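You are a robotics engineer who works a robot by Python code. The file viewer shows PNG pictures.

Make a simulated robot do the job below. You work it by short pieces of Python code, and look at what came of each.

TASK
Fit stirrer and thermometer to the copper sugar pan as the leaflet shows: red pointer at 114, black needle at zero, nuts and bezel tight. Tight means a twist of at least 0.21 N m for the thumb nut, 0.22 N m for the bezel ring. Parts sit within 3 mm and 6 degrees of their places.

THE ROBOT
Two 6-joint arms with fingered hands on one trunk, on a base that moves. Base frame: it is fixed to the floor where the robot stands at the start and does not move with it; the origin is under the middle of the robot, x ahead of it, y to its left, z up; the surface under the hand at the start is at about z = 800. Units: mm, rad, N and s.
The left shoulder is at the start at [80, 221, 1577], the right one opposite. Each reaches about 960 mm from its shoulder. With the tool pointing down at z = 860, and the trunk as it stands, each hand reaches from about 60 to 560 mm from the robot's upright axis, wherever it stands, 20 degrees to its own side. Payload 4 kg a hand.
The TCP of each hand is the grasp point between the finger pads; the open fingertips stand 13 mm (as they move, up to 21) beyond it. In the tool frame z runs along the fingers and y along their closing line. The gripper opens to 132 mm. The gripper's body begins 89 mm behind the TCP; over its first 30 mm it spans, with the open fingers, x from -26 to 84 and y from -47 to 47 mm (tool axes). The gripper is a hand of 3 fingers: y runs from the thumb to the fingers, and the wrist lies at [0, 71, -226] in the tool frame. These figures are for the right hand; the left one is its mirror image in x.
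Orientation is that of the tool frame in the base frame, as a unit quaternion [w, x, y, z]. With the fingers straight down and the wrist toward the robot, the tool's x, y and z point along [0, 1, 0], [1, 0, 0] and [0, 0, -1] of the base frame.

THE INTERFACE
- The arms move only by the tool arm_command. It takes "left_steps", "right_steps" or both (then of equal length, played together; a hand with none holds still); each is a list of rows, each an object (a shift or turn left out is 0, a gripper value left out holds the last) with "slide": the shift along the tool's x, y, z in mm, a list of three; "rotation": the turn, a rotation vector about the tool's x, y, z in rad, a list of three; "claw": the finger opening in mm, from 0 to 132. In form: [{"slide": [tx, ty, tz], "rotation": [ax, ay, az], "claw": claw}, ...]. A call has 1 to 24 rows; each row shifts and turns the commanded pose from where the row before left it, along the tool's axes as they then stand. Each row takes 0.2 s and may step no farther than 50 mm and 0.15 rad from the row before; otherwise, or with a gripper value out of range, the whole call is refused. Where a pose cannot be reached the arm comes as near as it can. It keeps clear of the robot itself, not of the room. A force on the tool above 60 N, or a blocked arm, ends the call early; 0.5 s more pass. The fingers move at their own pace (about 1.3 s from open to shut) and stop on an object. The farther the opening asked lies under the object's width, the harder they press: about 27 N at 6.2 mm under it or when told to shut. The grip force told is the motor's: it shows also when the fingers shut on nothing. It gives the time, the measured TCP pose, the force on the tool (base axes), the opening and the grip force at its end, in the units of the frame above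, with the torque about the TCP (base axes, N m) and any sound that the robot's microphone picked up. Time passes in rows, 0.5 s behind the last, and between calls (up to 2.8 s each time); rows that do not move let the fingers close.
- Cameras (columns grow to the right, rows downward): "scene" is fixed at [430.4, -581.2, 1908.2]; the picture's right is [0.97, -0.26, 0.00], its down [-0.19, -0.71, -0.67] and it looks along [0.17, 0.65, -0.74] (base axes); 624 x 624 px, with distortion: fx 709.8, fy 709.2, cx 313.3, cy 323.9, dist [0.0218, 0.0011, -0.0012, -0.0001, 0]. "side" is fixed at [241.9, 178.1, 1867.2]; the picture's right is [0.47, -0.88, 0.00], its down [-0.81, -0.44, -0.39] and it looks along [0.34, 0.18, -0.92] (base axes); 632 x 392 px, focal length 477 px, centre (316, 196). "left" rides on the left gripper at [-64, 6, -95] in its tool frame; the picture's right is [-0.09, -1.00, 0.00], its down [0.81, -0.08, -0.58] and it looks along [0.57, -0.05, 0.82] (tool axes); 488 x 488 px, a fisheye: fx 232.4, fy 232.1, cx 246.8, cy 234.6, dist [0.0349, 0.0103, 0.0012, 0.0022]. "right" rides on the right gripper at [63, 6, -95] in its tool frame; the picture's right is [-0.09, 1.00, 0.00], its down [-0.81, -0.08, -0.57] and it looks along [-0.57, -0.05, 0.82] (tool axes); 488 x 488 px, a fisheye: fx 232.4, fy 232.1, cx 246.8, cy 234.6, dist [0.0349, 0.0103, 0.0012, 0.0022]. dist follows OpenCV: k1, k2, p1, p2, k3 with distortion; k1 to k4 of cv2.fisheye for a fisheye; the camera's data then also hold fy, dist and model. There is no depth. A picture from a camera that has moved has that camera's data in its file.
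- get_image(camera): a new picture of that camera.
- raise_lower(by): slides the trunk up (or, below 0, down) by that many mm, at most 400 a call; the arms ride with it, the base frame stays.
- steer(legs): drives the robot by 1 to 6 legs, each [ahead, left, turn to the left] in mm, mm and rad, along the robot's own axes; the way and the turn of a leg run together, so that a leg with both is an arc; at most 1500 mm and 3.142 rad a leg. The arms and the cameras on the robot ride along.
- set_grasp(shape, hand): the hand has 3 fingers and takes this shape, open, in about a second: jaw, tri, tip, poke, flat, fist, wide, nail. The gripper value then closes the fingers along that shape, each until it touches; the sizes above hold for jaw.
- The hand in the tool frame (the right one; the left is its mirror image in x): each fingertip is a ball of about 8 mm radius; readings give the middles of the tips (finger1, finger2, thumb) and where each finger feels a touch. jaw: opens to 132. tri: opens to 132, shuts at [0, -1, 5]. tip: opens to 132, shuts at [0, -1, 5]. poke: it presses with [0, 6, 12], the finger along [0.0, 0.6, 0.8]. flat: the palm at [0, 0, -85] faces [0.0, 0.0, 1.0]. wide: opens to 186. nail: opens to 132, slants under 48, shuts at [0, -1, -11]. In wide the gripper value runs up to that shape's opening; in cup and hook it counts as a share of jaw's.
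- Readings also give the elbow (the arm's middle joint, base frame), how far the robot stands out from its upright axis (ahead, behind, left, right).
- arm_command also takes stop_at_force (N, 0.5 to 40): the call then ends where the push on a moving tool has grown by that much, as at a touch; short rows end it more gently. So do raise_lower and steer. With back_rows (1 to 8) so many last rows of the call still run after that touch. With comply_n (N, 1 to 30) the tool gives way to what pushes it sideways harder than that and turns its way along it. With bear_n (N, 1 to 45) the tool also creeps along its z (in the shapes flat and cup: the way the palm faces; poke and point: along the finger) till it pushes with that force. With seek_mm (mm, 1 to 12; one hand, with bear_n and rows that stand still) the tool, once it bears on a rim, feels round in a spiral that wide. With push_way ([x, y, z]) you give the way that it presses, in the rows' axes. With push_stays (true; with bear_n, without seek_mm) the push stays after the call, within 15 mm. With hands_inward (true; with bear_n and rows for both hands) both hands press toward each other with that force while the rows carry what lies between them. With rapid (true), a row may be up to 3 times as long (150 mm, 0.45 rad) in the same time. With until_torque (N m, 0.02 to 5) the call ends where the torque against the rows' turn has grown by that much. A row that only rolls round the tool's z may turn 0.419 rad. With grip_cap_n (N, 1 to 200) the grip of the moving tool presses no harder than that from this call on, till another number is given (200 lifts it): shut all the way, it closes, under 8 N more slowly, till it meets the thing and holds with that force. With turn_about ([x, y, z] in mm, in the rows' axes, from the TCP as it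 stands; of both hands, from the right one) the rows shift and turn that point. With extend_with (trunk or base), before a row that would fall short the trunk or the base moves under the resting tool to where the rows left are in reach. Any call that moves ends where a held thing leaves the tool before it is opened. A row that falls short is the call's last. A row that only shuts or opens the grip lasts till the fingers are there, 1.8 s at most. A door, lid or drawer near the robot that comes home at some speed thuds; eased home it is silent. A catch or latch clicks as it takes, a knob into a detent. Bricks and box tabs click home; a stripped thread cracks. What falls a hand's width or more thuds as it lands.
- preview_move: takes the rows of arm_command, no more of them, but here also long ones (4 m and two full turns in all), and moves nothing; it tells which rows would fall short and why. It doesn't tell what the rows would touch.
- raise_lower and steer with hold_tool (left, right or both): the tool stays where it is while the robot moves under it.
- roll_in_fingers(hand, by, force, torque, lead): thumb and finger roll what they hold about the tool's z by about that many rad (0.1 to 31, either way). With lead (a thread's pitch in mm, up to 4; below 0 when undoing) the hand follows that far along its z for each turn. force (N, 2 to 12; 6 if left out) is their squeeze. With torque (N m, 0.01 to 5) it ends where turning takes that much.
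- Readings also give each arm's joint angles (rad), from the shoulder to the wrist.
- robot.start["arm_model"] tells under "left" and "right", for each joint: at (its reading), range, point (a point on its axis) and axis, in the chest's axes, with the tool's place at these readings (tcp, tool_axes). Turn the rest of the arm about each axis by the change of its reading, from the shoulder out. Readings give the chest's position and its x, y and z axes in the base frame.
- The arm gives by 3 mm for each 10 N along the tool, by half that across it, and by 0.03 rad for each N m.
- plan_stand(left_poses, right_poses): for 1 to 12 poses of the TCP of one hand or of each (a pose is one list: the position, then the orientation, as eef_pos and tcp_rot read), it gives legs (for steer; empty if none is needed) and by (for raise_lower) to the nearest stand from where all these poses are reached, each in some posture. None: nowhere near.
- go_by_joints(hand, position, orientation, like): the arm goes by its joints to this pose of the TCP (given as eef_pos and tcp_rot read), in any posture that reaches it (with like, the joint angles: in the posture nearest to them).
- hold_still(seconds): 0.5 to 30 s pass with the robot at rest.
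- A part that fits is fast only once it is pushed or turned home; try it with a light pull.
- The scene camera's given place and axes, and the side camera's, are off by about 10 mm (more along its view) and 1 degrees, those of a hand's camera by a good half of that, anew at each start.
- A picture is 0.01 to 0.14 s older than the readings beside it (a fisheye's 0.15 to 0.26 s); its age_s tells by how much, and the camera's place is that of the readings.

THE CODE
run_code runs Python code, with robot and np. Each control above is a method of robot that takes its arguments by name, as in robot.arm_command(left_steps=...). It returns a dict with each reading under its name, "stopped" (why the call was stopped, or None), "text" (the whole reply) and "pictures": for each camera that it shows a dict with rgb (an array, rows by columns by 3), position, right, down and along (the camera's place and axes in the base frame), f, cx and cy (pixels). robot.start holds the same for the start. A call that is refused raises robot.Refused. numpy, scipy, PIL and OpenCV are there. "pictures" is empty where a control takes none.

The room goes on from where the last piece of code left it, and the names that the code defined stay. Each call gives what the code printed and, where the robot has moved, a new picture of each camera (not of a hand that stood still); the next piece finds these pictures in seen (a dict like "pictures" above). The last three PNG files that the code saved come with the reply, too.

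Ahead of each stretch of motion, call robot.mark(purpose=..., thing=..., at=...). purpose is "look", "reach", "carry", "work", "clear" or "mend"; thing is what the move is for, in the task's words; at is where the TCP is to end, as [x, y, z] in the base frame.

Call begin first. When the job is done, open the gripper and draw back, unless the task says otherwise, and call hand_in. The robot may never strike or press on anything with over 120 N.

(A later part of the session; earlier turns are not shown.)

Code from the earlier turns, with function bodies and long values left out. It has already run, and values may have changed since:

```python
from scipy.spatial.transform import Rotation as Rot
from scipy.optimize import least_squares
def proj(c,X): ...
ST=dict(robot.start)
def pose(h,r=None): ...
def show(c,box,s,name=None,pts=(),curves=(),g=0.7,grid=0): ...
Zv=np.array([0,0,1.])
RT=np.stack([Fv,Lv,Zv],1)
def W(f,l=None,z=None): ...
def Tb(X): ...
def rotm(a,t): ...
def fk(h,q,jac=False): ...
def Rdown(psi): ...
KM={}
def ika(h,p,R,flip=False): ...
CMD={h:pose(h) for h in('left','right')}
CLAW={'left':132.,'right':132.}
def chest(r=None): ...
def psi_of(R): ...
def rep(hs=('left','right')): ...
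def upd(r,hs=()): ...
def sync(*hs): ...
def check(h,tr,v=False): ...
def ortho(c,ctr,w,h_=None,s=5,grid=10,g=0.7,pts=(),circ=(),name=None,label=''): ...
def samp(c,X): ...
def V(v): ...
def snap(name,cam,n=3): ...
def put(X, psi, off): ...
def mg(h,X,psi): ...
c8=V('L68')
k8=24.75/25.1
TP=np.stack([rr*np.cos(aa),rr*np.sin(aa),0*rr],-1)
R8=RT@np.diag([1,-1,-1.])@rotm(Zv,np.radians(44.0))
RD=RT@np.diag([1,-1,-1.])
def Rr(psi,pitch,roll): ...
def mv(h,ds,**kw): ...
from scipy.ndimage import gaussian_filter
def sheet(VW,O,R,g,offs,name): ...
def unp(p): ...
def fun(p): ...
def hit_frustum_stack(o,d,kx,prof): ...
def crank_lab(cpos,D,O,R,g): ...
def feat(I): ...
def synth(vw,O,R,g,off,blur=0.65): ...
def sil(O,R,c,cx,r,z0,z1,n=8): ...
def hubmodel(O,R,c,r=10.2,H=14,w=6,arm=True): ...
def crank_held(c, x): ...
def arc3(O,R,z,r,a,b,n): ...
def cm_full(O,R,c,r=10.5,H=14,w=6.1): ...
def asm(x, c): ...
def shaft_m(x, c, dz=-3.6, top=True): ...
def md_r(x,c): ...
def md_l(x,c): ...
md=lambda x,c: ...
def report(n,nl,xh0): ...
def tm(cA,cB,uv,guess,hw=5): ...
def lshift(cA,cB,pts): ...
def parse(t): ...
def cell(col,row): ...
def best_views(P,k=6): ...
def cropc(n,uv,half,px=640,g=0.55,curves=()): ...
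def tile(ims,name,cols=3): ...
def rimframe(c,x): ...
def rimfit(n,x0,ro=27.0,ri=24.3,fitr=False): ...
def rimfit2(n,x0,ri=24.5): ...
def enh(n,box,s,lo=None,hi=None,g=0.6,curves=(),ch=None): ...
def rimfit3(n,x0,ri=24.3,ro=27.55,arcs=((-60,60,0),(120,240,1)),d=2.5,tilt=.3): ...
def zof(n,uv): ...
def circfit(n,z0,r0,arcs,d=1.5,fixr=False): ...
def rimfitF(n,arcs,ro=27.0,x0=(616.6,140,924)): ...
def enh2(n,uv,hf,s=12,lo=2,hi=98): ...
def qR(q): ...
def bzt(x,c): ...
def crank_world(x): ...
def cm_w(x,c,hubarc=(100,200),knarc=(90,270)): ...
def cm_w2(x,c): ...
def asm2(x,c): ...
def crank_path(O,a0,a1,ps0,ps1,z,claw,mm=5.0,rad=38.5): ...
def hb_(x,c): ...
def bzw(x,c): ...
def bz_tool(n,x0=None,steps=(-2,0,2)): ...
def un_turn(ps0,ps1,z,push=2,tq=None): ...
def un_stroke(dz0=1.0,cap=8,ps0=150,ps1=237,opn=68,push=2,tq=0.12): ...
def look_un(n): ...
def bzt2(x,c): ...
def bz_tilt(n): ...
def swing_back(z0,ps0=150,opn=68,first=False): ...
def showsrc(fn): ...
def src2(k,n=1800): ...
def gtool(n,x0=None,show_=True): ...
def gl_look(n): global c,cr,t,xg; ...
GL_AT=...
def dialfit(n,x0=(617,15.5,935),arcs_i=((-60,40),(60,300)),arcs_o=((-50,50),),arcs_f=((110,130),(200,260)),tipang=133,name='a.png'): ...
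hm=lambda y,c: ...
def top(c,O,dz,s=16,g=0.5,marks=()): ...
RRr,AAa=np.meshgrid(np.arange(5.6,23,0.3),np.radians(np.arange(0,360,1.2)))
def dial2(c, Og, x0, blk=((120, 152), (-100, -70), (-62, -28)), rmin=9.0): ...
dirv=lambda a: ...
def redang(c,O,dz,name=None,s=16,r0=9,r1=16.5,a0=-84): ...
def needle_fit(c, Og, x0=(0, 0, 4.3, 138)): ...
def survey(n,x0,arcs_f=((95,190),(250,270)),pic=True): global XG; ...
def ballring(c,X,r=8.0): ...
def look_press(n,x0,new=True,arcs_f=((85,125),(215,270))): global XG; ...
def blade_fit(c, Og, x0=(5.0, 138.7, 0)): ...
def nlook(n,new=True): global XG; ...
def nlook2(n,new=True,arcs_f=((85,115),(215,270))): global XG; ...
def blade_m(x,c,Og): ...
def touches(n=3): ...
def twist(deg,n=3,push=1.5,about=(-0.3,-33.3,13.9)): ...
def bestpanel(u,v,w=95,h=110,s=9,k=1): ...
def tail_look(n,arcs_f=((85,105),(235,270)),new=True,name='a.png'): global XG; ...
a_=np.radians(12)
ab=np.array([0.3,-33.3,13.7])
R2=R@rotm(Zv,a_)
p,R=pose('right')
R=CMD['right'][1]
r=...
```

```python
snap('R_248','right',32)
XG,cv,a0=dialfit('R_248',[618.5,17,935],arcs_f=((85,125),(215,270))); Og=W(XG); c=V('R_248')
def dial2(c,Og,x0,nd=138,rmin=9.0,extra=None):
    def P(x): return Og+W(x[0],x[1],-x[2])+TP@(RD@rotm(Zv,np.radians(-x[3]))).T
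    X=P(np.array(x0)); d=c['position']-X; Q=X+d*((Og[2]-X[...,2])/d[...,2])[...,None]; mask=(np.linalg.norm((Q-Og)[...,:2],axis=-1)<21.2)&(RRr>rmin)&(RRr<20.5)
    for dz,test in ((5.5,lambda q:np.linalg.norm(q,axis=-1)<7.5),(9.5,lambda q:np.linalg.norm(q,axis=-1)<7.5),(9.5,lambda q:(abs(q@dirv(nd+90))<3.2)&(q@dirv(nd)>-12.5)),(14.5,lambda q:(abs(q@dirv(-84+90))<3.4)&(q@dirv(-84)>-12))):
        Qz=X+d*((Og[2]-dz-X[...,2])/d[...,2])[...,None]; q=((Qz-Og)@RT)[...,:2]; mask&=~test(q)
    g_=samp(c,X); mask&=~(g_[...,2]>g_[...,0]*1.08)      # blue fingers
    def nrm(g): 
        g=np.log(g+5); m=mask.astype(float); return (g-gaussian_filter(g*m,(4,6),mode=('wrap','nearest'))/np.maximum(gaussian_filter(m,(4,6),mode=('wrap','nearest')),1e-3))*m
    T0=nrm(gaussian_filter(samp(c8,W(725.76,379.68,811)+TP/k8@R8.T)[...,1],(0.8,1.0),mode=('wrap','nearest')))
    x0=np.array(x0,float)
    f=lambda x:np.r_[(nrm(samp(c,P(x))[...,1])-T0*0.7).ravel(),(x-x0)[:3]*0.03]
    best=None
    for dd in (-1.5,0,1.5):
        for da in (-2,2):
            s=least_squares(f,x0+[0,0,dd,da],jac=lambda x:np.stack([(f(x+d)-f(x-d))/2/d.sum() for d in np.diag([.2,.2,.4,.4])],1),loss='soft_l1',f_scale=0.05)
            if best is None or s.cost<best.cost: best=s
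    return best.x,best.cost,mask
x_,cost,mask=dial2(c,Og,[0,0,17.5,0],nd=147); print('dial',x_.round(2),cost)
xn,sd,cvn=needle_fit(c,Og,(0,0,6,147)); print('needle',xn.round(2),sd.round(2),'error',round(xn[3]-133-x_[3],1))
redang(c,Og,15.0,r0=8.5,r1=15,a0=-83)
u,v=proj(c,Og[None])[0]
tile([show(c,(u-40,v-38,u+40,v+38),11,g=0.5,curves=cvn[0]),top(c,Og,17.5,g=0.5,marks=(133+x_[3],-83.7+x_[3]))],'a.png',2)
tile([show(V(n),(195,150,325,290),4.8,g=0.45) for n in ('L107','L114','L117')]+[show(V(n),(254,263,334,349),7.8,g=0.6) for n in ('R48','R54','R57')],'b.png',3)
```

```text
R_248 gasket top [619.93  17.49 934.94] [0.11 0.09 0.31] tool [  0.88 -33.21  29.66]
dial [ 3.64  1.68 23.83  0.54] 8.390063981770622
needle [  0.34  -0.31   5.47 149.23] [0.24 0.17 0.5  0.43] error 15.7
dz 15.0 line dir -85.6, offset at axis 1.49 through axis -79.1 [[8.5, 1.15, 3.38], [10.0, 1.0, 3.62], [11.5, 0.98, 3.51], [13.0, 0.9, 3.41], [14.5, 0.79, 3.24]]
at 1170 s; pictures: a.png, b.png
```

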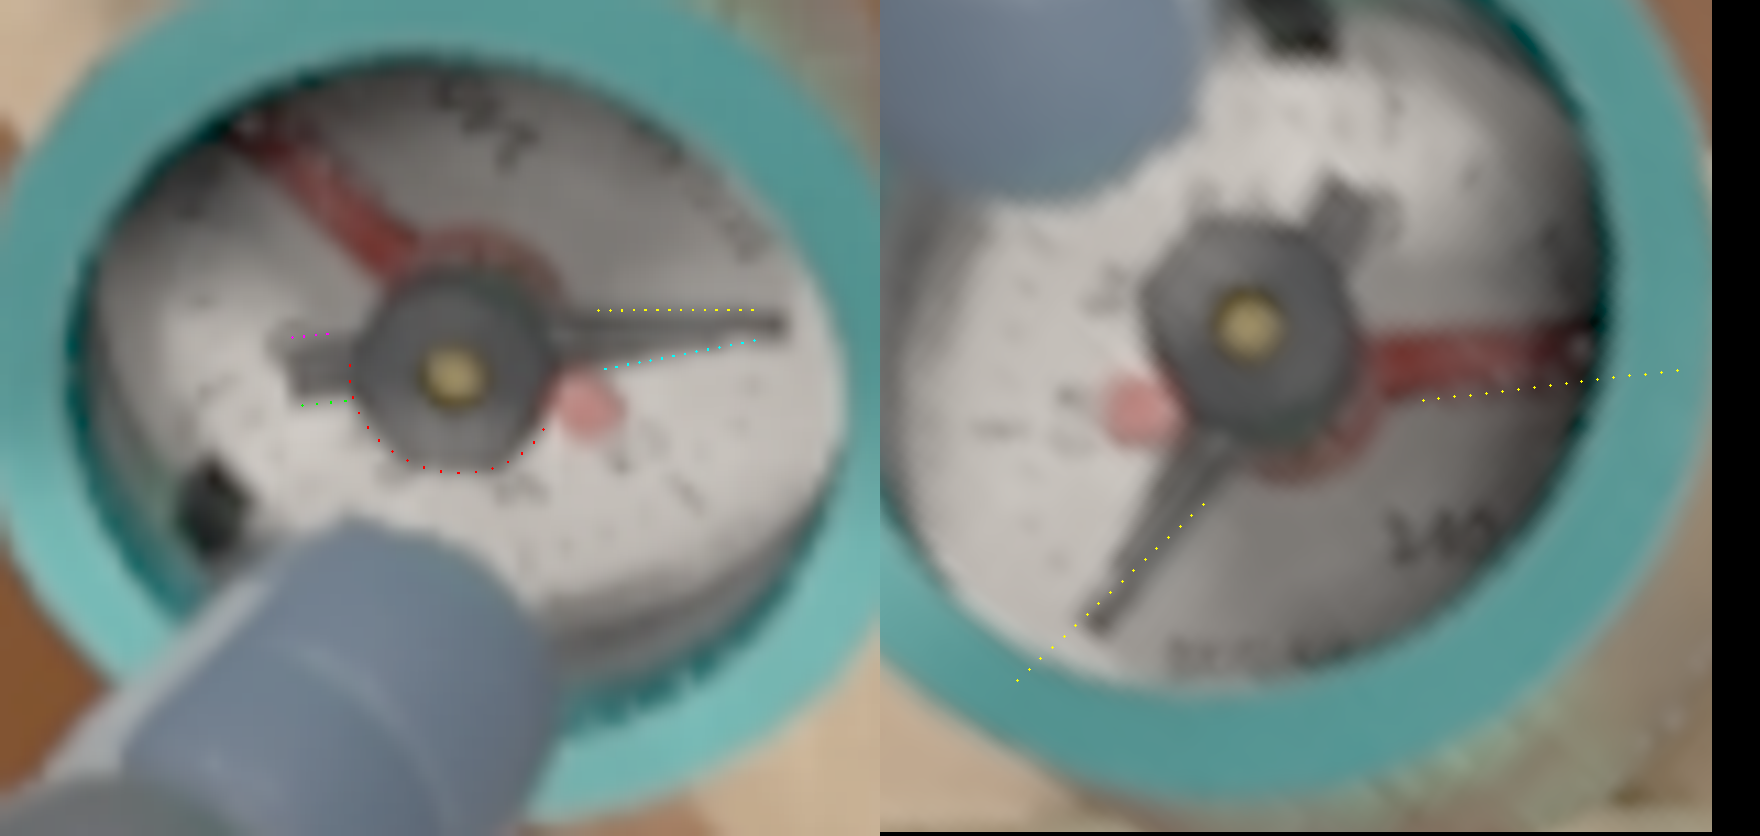

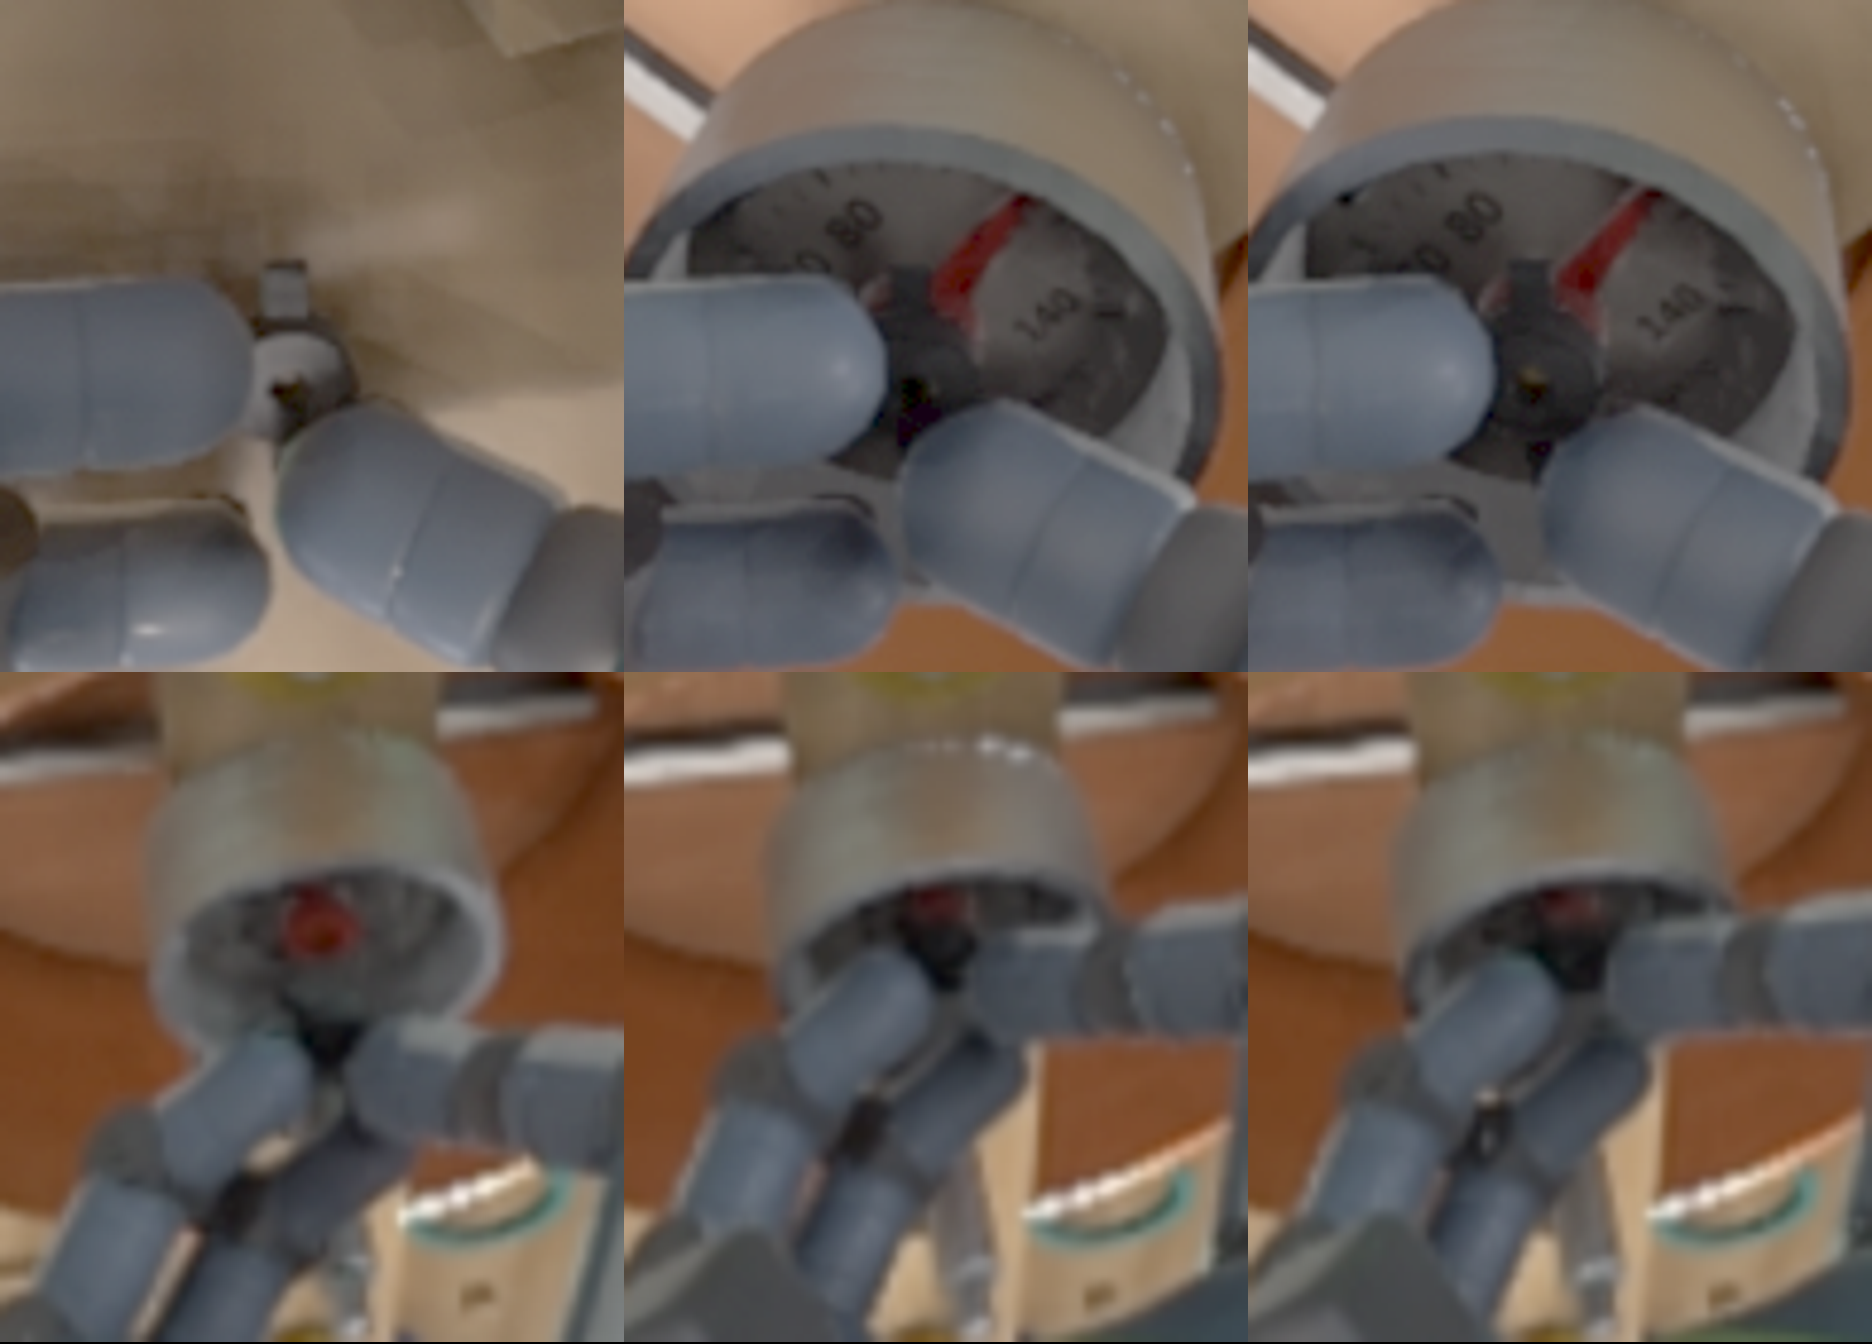

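```python
pc,Rc=chest()
def Rside(az,th,flip=False):
    # the hand comes from the direction az, th degrees off the vertical
    a_=np.radians(az); t_=np.radians(th); z=W(-np.cos(a_)*np.sin(t_),-np.sin(a_)*np.sin(t_),-np.cos(t_)); y=W(np.cos(a_-np.pi/2),np.sin(a_-np.pi/2),0)*(-1 if flip else 1); return np.stack([np.cross(y,z),y,z],1)
for flip in (False,True):
    print('flip',flip)
    for az in (225,240,255,270,285,300):
        print(az,' '.join('%5.2f'%mg('right',(617,15,919),Rside(az,th,flip))[0] for th in (0,20,40,55,65,75,85)))
for ps in (25,40,200,213,220,228,235):
    print(ps,' '.join('%5.2f'%mg('left',(617,15,927),Rr(ps,a_,b_))[0] for a_,b_ in ((0,0),(-8.5,8.5),(-8,12),(-5,10))))
c=V('L223'); ortho(c,(600,400,809.5),330,260,4.5,grid=20,g=0.6,name='a.png',circ=[(544.8,303,28),(613,496,28),(591.6,413.5,32)])
```

```text
flip False
225  0.45  0.74  0.69  0.65  0.67  0.71  0.68
240  0.62  0.78  0.66  0.63  0.35 -0.10 -0.23
255  0.80  0.76  0.68  0.34  0.71  0.68  0.54
270  0.82  0.64 -0.13  0.38  0.56  0.67  0.47
285  0.49  0.05  0.21  0.44  0.54  0.62  0.26
300  0.06  0.12  0.40  0.51  0.57  0.38  0.02
flip True
225  0.27  0.48  0.65  0.68  0.64  0.58  0.49
240  0.13  0.29  0.38  0.38  0.35  0.31  0.25
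255  0.01  0.12  0.17  0.16  0.14  0.12  0.11
270 -0.08 -0.01  0.01  0.01 -0.00  0.00 -1.00
285 -0.14 -0.11 -0.10 -0.10 -0.08 -1.00 -1.00
300 -0.17 -0.17 -0.17 -0.14 -0.05 -1.00 -1.00
25  0.14  0.15  0.12  0.11
40  0.28  0.25  0.22  0.22
200  0.66  0.80  0.83  0.83
213  0.51  0.67  0.73  0.68
220  0.43  0.60  0.65  0.60
228  0.34  0.52  0.56  0.51
235  0.27  0.45  0.49  0.43
at 1170 s; pictures: a.png
```

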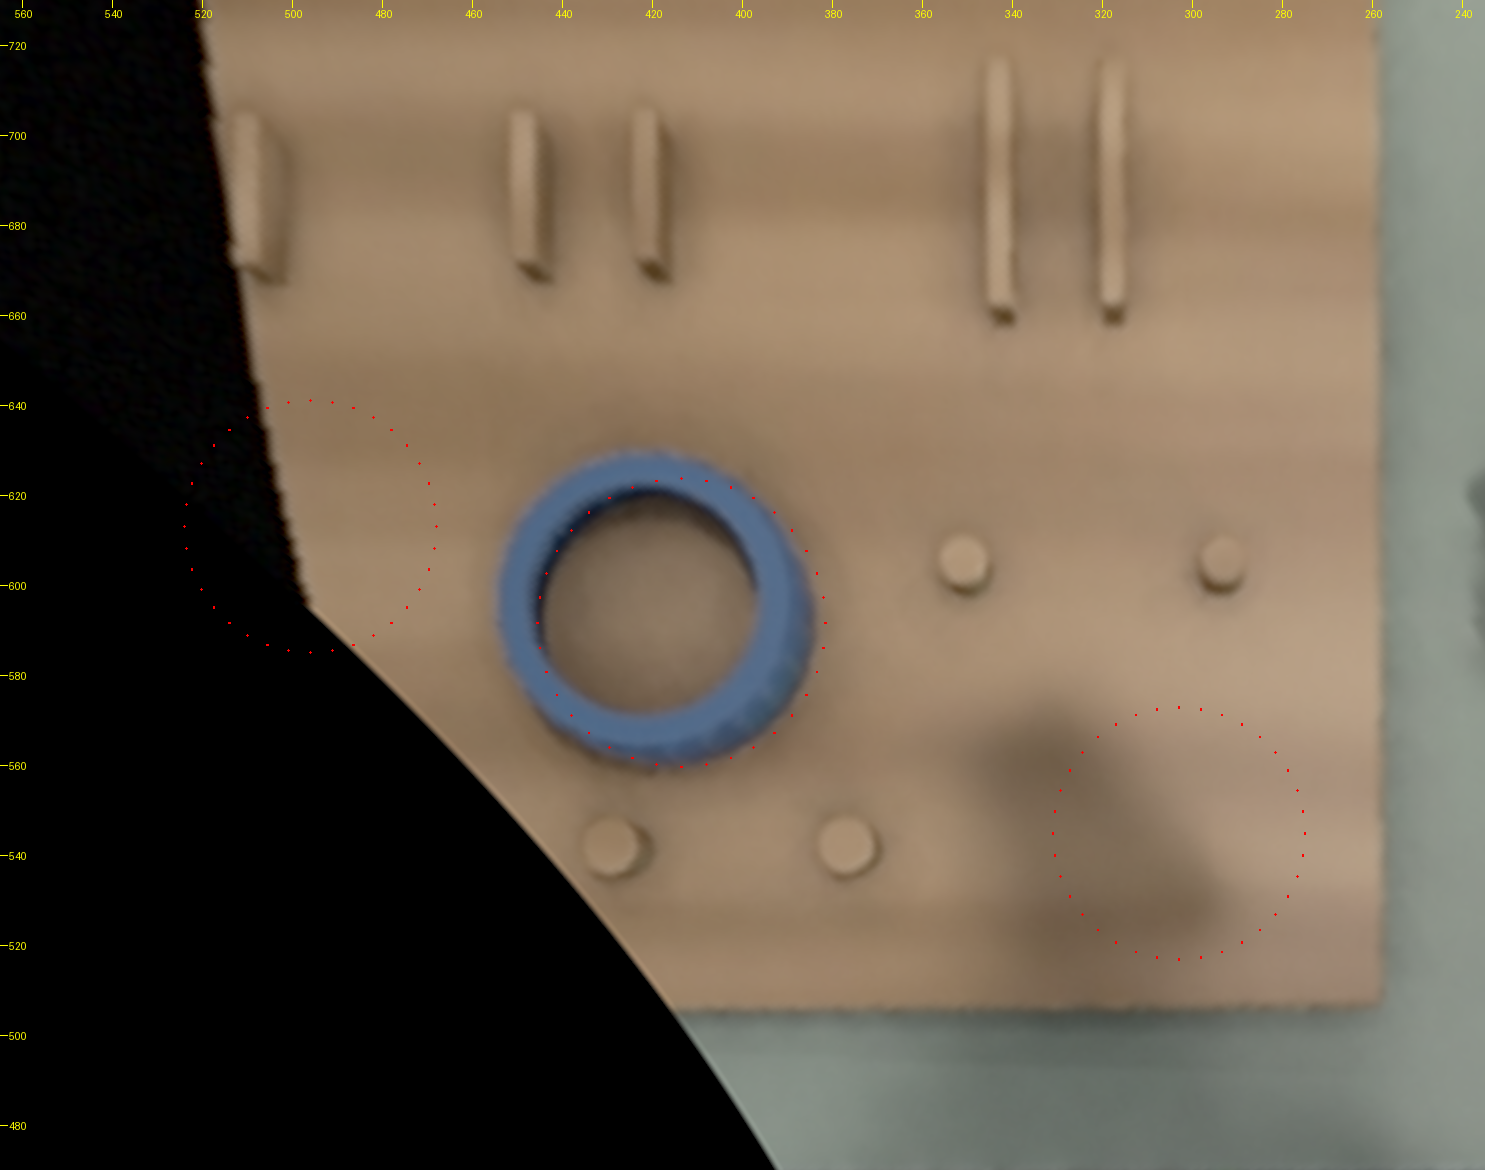

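```python
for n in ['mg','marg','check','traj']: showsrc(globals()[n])
print(KM['right']['L'].round(2)); print(ST['right_joint angles'])
for az in (225,240,255,270,285,300):
    for th in (0,20,40,55,65,75,85):
        m,q=mg('right',(617,15,919),Rside(az,th)); print(az,th,'%.2f'%m,None if q is None else np.round(q,2))
```

```text
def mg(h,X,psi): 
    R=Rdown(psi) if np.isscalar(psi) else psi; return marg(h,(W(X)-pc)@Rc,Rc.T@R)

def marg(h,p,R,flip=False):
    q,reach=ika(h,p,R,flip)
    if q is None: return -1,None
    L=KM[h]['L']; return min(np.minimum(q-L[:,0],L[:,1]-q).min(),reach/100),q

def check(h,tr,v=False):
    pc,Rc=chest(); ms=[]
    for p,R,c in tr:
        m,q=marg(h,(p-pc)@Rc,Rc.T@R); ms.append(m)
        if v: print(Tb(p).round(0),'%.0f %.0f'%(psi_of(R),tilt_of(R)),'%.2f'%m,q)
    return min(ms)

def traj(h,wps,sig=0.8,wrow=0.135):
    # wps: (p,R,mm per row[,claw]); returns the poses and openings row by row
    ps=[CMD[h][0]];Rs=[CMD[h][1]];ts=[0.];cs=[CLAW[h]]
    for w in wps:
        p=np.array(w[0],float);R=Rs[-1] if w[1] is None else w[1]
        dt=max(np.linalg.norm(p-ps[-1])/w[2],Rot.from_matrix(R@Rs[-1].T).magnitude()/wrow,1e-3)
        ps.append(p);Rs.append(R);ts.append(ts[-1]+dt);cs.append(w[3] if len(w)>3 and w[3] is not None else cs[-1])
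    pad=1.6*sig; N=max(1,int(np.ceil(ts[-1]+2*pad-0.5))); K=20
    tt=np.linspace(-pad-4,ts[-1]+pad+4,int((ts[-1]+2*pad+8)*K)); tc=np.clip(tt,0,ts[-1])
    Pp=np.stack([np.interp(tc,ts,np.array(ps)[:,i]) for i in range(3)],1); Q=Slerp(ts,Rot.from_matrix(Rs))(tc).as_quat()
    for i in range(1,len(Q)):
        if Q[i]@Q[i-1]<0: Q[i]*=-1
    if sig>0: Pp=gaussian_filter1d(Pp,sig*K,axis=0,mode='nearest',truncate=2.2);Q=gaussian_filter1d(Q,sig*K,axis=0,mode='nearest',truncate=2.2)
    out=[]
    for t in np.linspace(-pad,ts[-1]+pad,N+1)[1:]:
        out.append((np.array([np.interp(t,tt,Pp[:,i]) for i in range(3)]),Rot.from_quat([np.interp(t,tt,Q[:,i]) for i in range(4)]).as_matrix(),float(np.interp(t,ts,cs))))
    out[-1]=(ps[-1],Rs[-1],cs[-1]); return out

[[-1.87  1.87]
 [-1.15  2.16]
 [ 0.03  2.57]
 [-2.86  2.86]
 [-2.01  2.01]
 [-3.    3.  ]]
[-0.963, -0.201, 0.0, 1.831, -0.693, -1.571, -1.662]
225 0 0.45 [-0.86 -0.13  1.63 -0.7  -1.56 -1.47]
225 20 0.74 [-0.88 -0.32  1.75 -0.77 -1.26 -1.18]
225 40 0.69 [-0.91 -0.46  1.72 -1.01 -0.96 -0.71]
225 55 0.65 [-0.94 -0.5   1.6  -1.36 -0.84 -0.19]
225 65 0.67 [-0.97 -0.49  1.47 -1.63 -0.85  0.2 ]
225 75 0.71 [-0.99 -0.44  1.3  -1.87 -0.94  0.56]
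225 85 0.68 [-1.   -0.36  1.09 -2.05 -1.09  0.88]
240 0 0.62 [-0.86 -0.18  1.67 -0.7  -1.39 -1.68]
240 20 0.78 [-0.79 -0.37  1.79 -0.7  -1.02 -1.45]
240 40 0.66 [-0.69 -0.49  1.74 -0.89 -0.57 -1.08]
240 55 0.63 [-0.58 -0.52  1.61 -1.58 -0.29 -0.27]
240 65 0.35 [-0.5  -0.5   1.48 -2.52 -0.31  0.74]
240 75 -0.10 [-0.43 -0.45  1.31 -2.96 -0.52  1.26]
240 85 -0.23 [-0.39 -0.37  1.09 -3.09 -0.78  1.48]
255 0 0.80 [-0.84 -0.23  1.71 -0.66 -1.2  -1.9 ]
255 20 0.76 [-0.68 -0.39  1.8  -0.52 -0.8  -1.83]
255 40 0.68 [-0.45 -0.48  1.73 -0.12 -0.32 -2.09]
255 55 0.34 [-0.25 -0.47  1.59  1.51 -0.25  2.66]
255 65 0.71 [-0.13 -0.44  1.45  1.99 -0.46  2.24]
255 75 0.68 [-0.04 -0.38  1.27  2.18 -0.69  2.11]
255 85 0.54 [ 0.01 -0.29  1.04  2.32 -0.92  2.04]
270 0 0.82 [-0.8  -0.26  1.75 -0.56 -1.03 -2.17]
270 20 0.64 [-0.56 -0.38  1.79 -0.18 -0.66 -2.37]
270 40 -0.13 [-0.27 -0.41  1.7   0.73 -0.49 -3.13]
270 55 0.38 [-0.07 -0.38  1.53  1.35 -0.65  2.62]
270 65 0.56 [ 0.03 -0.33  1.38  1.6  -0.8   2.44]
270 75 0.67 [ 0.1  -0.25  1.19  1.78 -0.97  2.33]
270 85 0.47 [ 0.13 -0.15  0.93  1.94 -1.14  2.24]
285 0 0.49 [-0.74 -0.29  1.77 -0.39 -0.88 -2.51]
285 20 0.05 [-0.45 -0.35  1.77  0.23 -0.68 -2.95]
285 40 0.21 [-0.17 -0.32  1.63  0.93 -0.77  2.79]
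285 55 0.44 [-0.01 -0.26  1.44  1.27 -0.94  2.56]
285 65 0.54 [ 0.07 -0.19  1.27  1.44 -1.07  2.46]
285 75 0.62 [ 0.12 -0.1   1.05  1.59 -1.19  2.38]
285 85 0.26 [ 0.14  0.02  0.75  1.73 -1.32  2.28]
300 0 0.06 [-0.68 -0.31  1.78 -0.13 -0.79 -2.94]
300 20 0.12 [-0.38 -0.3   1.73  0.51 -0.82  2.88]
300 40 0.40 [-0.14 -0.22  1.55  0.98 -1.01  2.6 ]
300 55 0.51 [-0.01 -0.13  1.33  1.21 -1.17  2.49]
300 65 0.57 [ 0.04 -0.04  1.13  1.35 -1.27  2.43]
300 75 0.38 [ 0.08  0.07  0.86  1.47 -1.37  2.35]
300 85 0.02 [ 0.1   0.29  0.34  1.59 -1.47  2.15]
at 1170 s; pictures: none, as the robot has not moved
```

```python
def prow(h,poses,start=None):
    p,R=start or CMD[h]; rows=[]
    for p2,R2 in poses:
        rows.append({'slide':[float(x) for x in (p2-p)@R],'rotation':[float(x) for x in Rot.from_matrix(R.T@R2).as_rotvec()]}); p,R=p2,R2
    return rows
RH=Rside(270,75); pHold=W(617,15.5,919)
RL=Rr(228,-8.5,8.5); pPin,_=put((617,15.5,928.7),RL,(-6.5,-2.3,-5.5))
def back(R,d): return pHold-R[:,2]*d
rp=[(W(617,-60,1010),Rdown(150)),(back(Rside(245,25),110),Rside(245,25)),(back(Rside(248,45),110),Rside(248,45)),(back(Rside(252,58),110),Rside(252,58)),(back(Rside(262,70),100),Rside(262,70)),(back(RH,80),RH),(pHold,RH),(pHold,RH),(pHold,RH),(pHold,RH),(pHold,RH)]
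L0=CMD['left']; lp=[L0]*7+[(W(590,100,1000),Rdown(215)),(pPin+Zv*60,RL),(pPin+Zv*20,RL),(pPin,RL)]
r=robot.preview_move(left_steps=prow('left',lp),right_steps=prow('right',rp)); print(r['text'][:1500])
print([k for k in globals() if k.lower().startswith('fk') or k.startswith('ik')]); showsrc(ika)
```

```text
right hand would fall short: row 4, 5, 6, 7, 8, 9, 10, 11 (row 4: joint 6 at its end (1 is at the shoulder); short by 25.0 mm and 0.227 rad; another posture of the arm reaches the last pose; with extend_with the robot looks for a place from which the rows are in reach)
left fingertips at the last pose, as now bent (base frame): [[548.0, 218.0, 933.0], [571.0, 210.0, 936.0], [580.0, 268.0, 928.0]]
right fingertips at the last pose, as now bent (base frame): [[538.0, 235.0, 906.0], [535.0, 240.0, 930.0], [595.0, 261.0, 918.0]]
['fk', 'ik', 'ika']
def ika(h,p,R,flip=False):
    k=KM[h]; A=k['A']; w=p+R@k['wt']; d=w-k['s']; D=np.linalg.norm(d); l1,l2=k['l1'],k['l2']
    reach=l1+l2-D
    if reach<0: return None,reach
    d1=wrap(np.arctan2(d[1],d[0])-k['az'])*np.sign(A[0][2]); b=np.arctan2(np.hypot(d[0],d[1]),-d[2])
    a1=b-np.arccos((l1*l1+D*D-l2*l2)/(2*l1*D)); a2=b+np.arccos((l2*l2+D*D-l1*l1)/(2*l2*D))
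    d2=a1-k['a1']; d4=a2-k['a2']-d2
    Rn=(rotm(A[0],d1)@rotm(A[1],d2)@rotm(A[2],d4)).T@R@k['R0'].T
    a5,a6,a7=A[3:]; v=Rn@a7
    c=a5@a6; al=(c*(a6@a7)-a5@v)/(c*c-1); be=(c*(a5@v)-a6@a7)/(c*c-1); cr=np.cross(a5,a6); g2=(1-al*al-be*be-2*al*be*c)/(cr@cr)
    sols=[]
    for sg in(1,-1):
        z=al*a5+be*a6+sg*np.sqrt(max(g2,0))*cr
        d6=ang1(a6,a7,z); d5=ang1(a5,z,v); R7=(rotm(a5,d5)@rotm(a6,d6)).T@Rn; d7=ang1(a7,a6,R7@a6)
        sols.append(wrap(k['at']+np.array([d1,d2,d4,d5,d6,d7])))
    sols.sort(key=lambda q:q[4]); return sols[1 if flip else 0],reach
at 1170 s; pictures: scene, side
```

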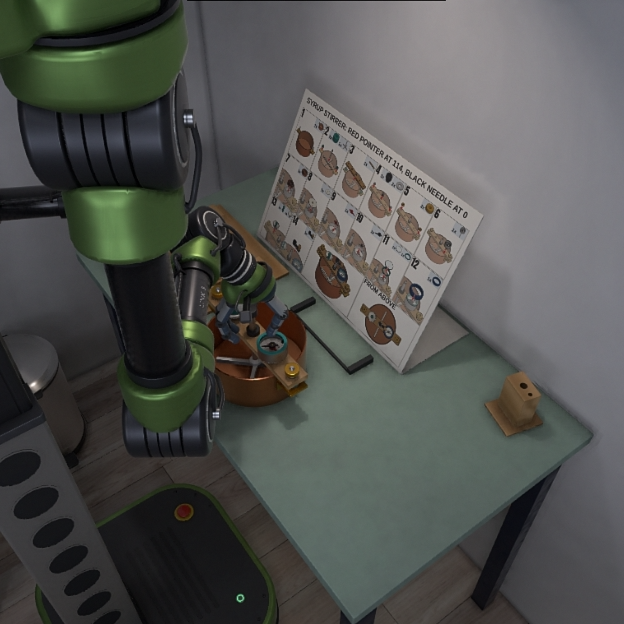

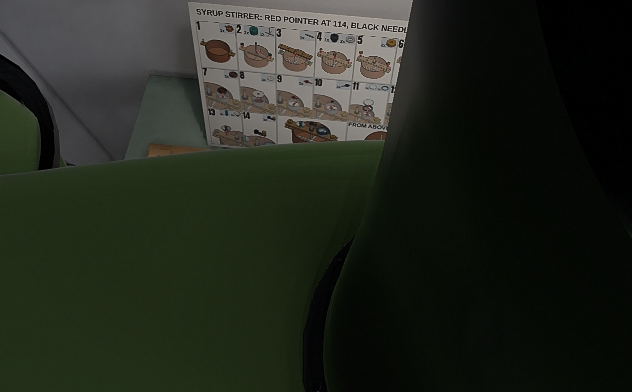

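```python
import inspect
for h in ('left','right'):
    print(h, np.round(Tb(CMD[h][0]),1), round(psi_of(CMD[h][1]),1), CLAW[h])
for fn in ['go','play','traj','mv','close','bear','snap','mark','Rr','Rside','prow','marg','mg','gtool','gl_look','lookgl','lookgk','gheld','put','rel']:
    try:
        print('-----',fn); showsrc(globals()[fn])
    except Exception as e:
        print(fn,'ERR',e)
```

```text
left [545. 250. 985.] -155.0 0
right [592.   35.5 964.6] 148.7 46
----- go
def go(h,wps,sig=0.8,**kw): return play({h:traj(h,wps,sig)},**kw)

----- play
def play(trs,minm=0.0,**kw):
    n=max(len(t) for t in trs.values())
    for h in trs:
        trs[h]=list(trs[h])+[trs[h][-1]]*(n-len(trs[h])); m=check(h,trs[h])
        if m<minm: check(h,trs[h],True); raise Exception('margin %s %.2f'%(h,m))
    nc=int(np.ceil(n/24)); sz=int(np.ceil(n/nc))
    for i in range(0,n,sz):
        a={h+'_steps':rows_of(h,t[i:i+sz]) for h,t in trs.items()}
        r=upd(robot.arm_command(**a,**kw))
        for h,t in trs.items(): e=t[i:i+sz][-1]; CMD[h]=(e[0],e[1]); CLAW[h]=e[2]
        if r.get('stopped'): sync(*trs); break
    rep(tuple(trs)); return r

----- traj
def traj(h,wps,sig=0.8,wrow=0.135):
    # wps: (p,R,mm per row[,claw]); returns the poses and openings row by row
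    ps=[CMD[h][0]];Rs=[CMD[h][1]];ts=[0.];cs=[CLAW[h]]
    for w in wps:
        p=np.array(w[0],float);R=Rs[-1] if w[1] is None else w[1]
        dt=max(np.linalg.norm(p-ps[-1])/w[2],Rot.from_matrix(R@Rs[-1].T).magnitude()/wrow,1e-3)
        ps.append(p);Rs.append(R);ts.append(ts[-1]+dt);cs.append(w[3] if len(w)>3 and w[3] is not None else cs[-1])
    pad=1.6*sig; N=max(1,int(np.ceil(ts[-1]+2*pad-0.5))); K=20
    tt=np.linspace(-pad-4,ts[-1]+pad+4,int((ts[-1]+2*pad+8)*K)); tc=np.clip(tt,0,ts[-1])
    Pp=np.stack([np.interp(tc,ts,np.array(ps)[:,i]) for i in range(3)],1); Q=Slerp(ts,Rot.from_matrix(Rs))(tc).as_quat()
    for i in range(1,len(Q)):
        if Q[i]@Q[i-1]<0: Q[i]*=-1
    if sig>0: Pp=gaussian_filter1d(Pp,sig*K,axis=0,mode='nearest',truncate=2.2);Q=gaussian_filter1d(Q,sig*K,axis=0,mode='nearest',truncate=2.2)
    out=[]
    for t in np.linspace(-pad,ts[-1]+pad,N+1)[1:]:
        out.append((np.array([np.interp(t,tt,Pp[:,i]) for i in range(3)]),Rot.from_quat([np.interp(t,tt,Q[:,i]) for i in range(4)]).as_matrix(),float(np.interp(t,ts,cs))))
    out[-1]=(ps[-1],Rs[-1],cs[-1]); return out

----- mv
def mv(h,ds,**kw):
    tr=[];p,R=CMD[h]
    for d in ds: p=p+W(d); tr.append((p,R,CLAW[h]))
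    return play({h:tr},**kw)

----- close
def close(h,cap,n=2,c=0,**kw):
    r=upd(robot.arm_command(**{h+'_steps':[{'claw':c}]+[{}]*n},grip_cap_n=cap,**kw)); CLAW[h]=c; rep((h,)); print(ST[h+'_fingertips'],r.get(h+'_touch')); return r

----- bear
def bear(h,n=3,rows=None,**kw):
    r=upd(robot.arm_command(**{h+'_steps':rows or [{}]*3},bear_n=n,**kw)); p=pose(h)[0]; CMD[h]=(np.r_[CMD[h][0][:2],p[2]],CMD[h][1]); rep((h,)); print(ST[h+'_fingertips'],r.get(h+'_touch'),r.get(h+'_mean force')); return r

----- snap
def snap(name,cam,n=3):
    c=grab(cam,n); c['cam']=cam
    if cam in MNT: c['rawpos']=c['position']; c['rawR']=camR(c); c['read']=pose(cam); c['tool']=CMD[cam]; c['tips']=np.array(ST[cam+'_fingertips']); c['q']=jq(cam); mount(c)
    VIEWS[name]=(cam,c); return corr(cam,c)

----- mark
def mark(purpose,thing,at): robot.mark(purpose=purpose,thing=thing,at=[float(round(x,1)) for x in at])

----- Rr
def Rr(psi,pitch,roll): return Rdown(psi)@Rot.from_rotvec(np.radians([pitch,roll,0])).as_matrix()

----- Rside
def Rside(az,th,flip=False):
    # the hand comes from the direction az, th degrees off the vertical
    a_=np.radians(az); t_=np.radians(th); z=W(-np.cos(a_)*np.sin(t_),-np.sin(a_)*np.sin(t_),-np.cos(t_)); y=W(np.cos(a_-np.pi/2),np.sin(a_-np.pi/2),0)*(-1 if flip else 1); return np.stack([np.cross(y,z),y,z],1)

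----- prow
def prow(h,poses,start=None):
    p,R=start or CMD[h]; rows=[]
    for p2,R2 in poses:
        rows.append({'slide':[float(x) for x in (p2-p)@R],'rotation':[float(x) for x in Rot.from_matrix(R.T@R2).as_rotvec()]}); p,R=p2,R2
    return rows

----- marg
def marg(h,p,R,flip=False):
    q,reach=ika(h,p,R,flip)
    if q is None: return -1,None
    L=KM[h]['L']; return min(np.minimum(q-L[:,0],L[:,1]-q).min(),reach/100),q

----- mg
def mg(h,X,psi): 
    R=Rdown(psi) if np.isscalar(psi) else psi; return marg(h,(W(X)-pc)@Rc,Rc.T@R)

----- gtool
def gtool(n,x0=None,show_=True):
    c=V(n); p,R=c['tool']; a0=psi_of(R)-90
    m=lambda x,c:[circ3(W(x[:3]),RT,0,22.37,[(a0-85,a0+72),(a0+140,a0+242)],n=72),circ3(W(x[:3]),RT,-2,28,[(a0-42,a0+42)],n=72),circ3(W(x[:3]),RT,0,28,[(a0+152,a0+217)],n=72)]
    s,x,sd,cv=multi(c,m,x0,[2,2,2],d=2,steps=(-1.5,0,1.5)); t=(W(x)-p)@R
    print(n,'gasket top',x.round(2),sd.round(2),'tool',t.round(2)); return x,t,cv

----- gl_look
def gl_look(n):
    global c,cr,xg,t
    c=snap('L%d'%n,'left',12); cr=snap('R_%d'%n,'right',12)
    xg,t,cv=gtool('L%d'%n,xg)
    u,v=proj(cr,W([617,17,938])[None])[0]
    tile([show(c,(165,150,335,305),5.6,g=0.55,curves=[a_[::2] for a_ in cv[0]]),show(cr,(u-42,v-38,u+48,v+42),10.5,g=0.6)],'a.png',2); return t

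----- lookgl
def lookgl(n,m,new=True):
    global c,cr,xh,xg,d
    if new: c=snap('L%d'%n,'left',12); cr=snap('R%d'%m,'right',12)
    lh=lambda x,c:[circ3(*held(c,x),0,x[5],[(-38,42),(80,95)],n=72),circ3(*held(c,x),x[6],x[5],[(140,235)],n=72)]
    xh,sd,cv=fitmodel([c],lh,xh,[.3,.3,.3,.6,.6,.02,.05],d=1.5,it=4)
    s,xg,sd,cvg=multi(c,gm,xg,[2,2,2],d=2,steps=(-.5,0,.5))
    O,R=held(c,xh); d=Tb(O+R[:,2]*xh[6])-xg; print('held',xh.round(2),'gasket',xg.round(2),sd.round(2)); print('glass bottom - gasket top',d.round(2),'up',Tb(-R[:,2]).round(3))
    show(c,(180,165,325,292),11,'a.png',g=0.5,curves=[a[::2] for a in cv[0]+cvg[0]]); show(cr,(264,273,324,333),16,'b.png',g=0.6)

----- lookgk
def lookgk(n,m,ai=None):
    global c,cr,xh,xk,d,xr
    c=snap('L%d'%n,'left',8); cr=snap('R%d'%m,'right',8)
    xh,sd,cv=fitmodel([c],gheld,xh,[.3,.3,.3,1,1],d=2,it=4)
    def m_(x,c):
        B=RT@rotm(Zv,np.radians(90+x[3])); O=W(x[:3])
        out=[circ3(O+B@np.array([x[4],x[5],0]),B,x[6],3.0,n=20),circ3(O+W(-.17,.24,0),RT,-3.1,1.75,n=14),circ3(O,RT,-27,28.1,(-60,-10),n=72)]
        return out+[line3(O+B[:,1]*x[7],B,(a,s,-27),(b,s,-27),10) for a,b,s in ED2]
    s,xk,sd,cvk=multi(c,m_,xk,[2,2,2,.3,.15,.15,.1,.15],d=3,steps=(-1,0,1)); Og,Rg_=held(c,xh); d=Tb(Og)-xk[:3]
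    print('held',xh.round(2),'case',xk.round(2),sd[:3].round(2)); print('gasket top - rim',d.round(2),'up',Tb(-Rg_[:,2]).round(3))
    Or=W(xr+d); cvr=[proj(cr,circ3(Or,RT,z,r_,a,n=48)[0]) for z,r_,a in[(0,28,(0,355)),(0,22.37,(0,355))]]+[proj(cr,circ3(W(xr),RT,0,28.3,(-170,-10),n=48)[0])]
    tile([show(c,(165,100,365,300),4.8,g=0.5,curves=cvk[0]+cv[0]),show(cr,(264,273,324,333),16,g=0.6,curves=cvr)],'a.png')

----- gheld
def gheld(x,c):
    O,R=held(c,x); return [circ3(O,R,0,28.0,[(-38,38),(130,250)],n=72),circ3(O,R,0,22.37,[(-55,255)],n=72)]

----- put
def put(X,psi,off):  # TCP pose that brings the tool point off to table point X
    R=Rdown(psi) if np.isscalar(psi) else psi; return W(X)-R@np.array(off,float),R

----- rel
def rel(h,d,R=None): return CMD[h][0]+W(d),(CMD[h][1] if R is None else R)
at 1170 s; pictures: none, as the robot has not moved
```

```python
c=snap('L250','left',6); cr=snap('R_250','right',6); cs=snap('S250','scene',4); cd=snap('D250','side',4)
tile([show(c,(0,0,488,488),2,g=0.7),show(cr,(0,0,488,488),2,g=0.7)],'a.png',2)
show(cs,(150,100,560,420),4,'b.png',g=0.8)
show(cd,(150,0,632,392),3,'c.png',g=0.8)
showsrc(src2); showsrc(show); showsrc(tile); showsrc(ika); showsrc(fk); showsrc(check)
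print(GL_AT and (np.round(Tb(GL_AT[0]),1)))
```

```text
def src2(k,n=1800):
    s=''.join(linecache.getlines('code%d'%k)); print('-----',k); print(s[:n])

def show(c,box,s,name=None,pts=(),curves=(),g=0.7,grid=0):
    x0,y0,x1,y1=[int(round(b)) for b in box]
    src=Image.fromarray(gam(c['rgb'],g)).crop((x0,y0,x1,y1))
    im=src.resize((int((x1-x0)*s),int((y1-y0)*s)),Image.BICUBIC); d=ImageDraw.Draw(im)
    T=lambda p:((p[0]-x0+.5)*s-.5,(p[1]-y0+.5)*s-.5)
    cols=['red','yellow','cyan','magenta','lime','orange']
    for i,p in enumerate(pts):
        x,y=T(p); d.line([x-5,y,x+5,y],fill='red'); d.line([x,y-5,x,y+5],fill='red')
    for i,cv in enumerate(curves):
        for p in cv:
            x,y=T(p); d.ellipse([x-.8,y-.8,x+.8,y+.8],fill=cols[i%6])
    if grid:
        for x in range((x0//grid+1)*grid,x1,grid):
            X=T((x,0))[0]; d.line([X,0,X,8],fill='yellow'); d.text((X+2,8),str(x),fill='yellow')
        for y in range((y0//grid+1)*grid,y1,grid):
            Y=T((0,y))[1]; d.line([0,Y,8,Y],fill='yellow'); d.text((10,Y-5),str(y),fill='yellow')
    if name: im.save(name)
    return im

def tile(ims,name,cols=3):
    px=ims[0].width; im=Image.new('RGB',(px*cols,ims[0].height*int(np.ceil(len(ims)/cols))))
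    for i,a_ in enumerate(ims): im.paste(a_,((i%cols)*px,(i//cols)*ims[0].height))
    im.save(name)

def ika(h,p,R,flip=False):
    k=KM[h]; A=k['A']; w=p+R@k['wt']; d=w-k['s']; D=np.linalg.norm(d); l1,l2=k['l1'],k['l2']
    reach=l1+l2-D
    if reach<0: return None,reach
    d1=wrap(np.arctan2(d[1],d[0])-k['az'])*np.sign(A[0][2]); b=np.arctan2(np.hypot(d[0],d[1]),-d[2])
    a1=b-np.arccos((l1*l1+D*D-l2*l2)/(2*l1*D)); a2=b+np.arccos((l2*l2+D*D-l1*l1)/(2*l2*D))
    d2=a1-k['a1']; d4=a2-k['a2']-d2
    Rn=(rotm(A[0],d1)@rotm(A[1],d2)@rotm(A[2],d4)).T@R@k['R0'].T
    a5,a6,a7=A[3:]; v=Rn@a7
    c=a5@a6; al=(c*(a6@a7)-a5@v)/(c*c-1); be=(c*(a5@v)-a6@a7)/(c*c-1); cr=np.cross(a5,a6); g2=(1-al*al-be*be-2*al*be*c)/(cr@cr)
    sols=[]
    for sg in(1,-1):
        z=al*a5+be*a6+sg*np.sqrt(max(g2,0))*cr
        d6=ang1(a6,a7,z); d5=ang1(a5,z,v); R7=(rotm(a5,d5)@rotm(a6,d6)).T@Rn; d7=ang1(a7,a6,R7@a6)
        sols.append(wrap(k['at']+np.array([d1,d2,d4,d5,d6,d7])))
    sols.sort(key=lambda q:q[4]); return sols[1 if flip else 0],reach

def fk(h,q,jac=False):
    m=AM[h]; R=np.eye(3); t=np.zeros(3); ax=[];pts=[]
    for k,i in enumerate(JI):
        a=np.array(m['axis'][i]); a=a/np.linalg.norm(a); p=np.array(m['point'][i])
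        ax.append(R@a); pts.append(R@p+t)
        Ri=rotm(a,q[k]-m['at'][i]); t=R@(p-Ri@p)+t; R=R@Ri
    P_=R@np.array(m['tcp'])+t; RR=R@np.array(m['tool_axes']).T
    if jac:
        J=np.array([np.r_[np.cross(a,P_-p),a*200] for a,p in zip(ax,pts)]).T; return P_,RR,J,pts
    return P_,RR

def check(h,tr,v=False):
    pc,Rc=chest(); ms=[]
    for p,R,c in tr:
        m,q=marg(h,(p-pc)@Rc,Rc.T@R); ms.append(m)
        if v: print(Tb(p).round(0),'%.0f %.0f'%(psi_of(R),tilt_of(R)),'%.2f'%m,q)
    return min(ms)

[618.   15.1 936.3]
at 1170 s; pictures: a.png, b.png, c.png
```

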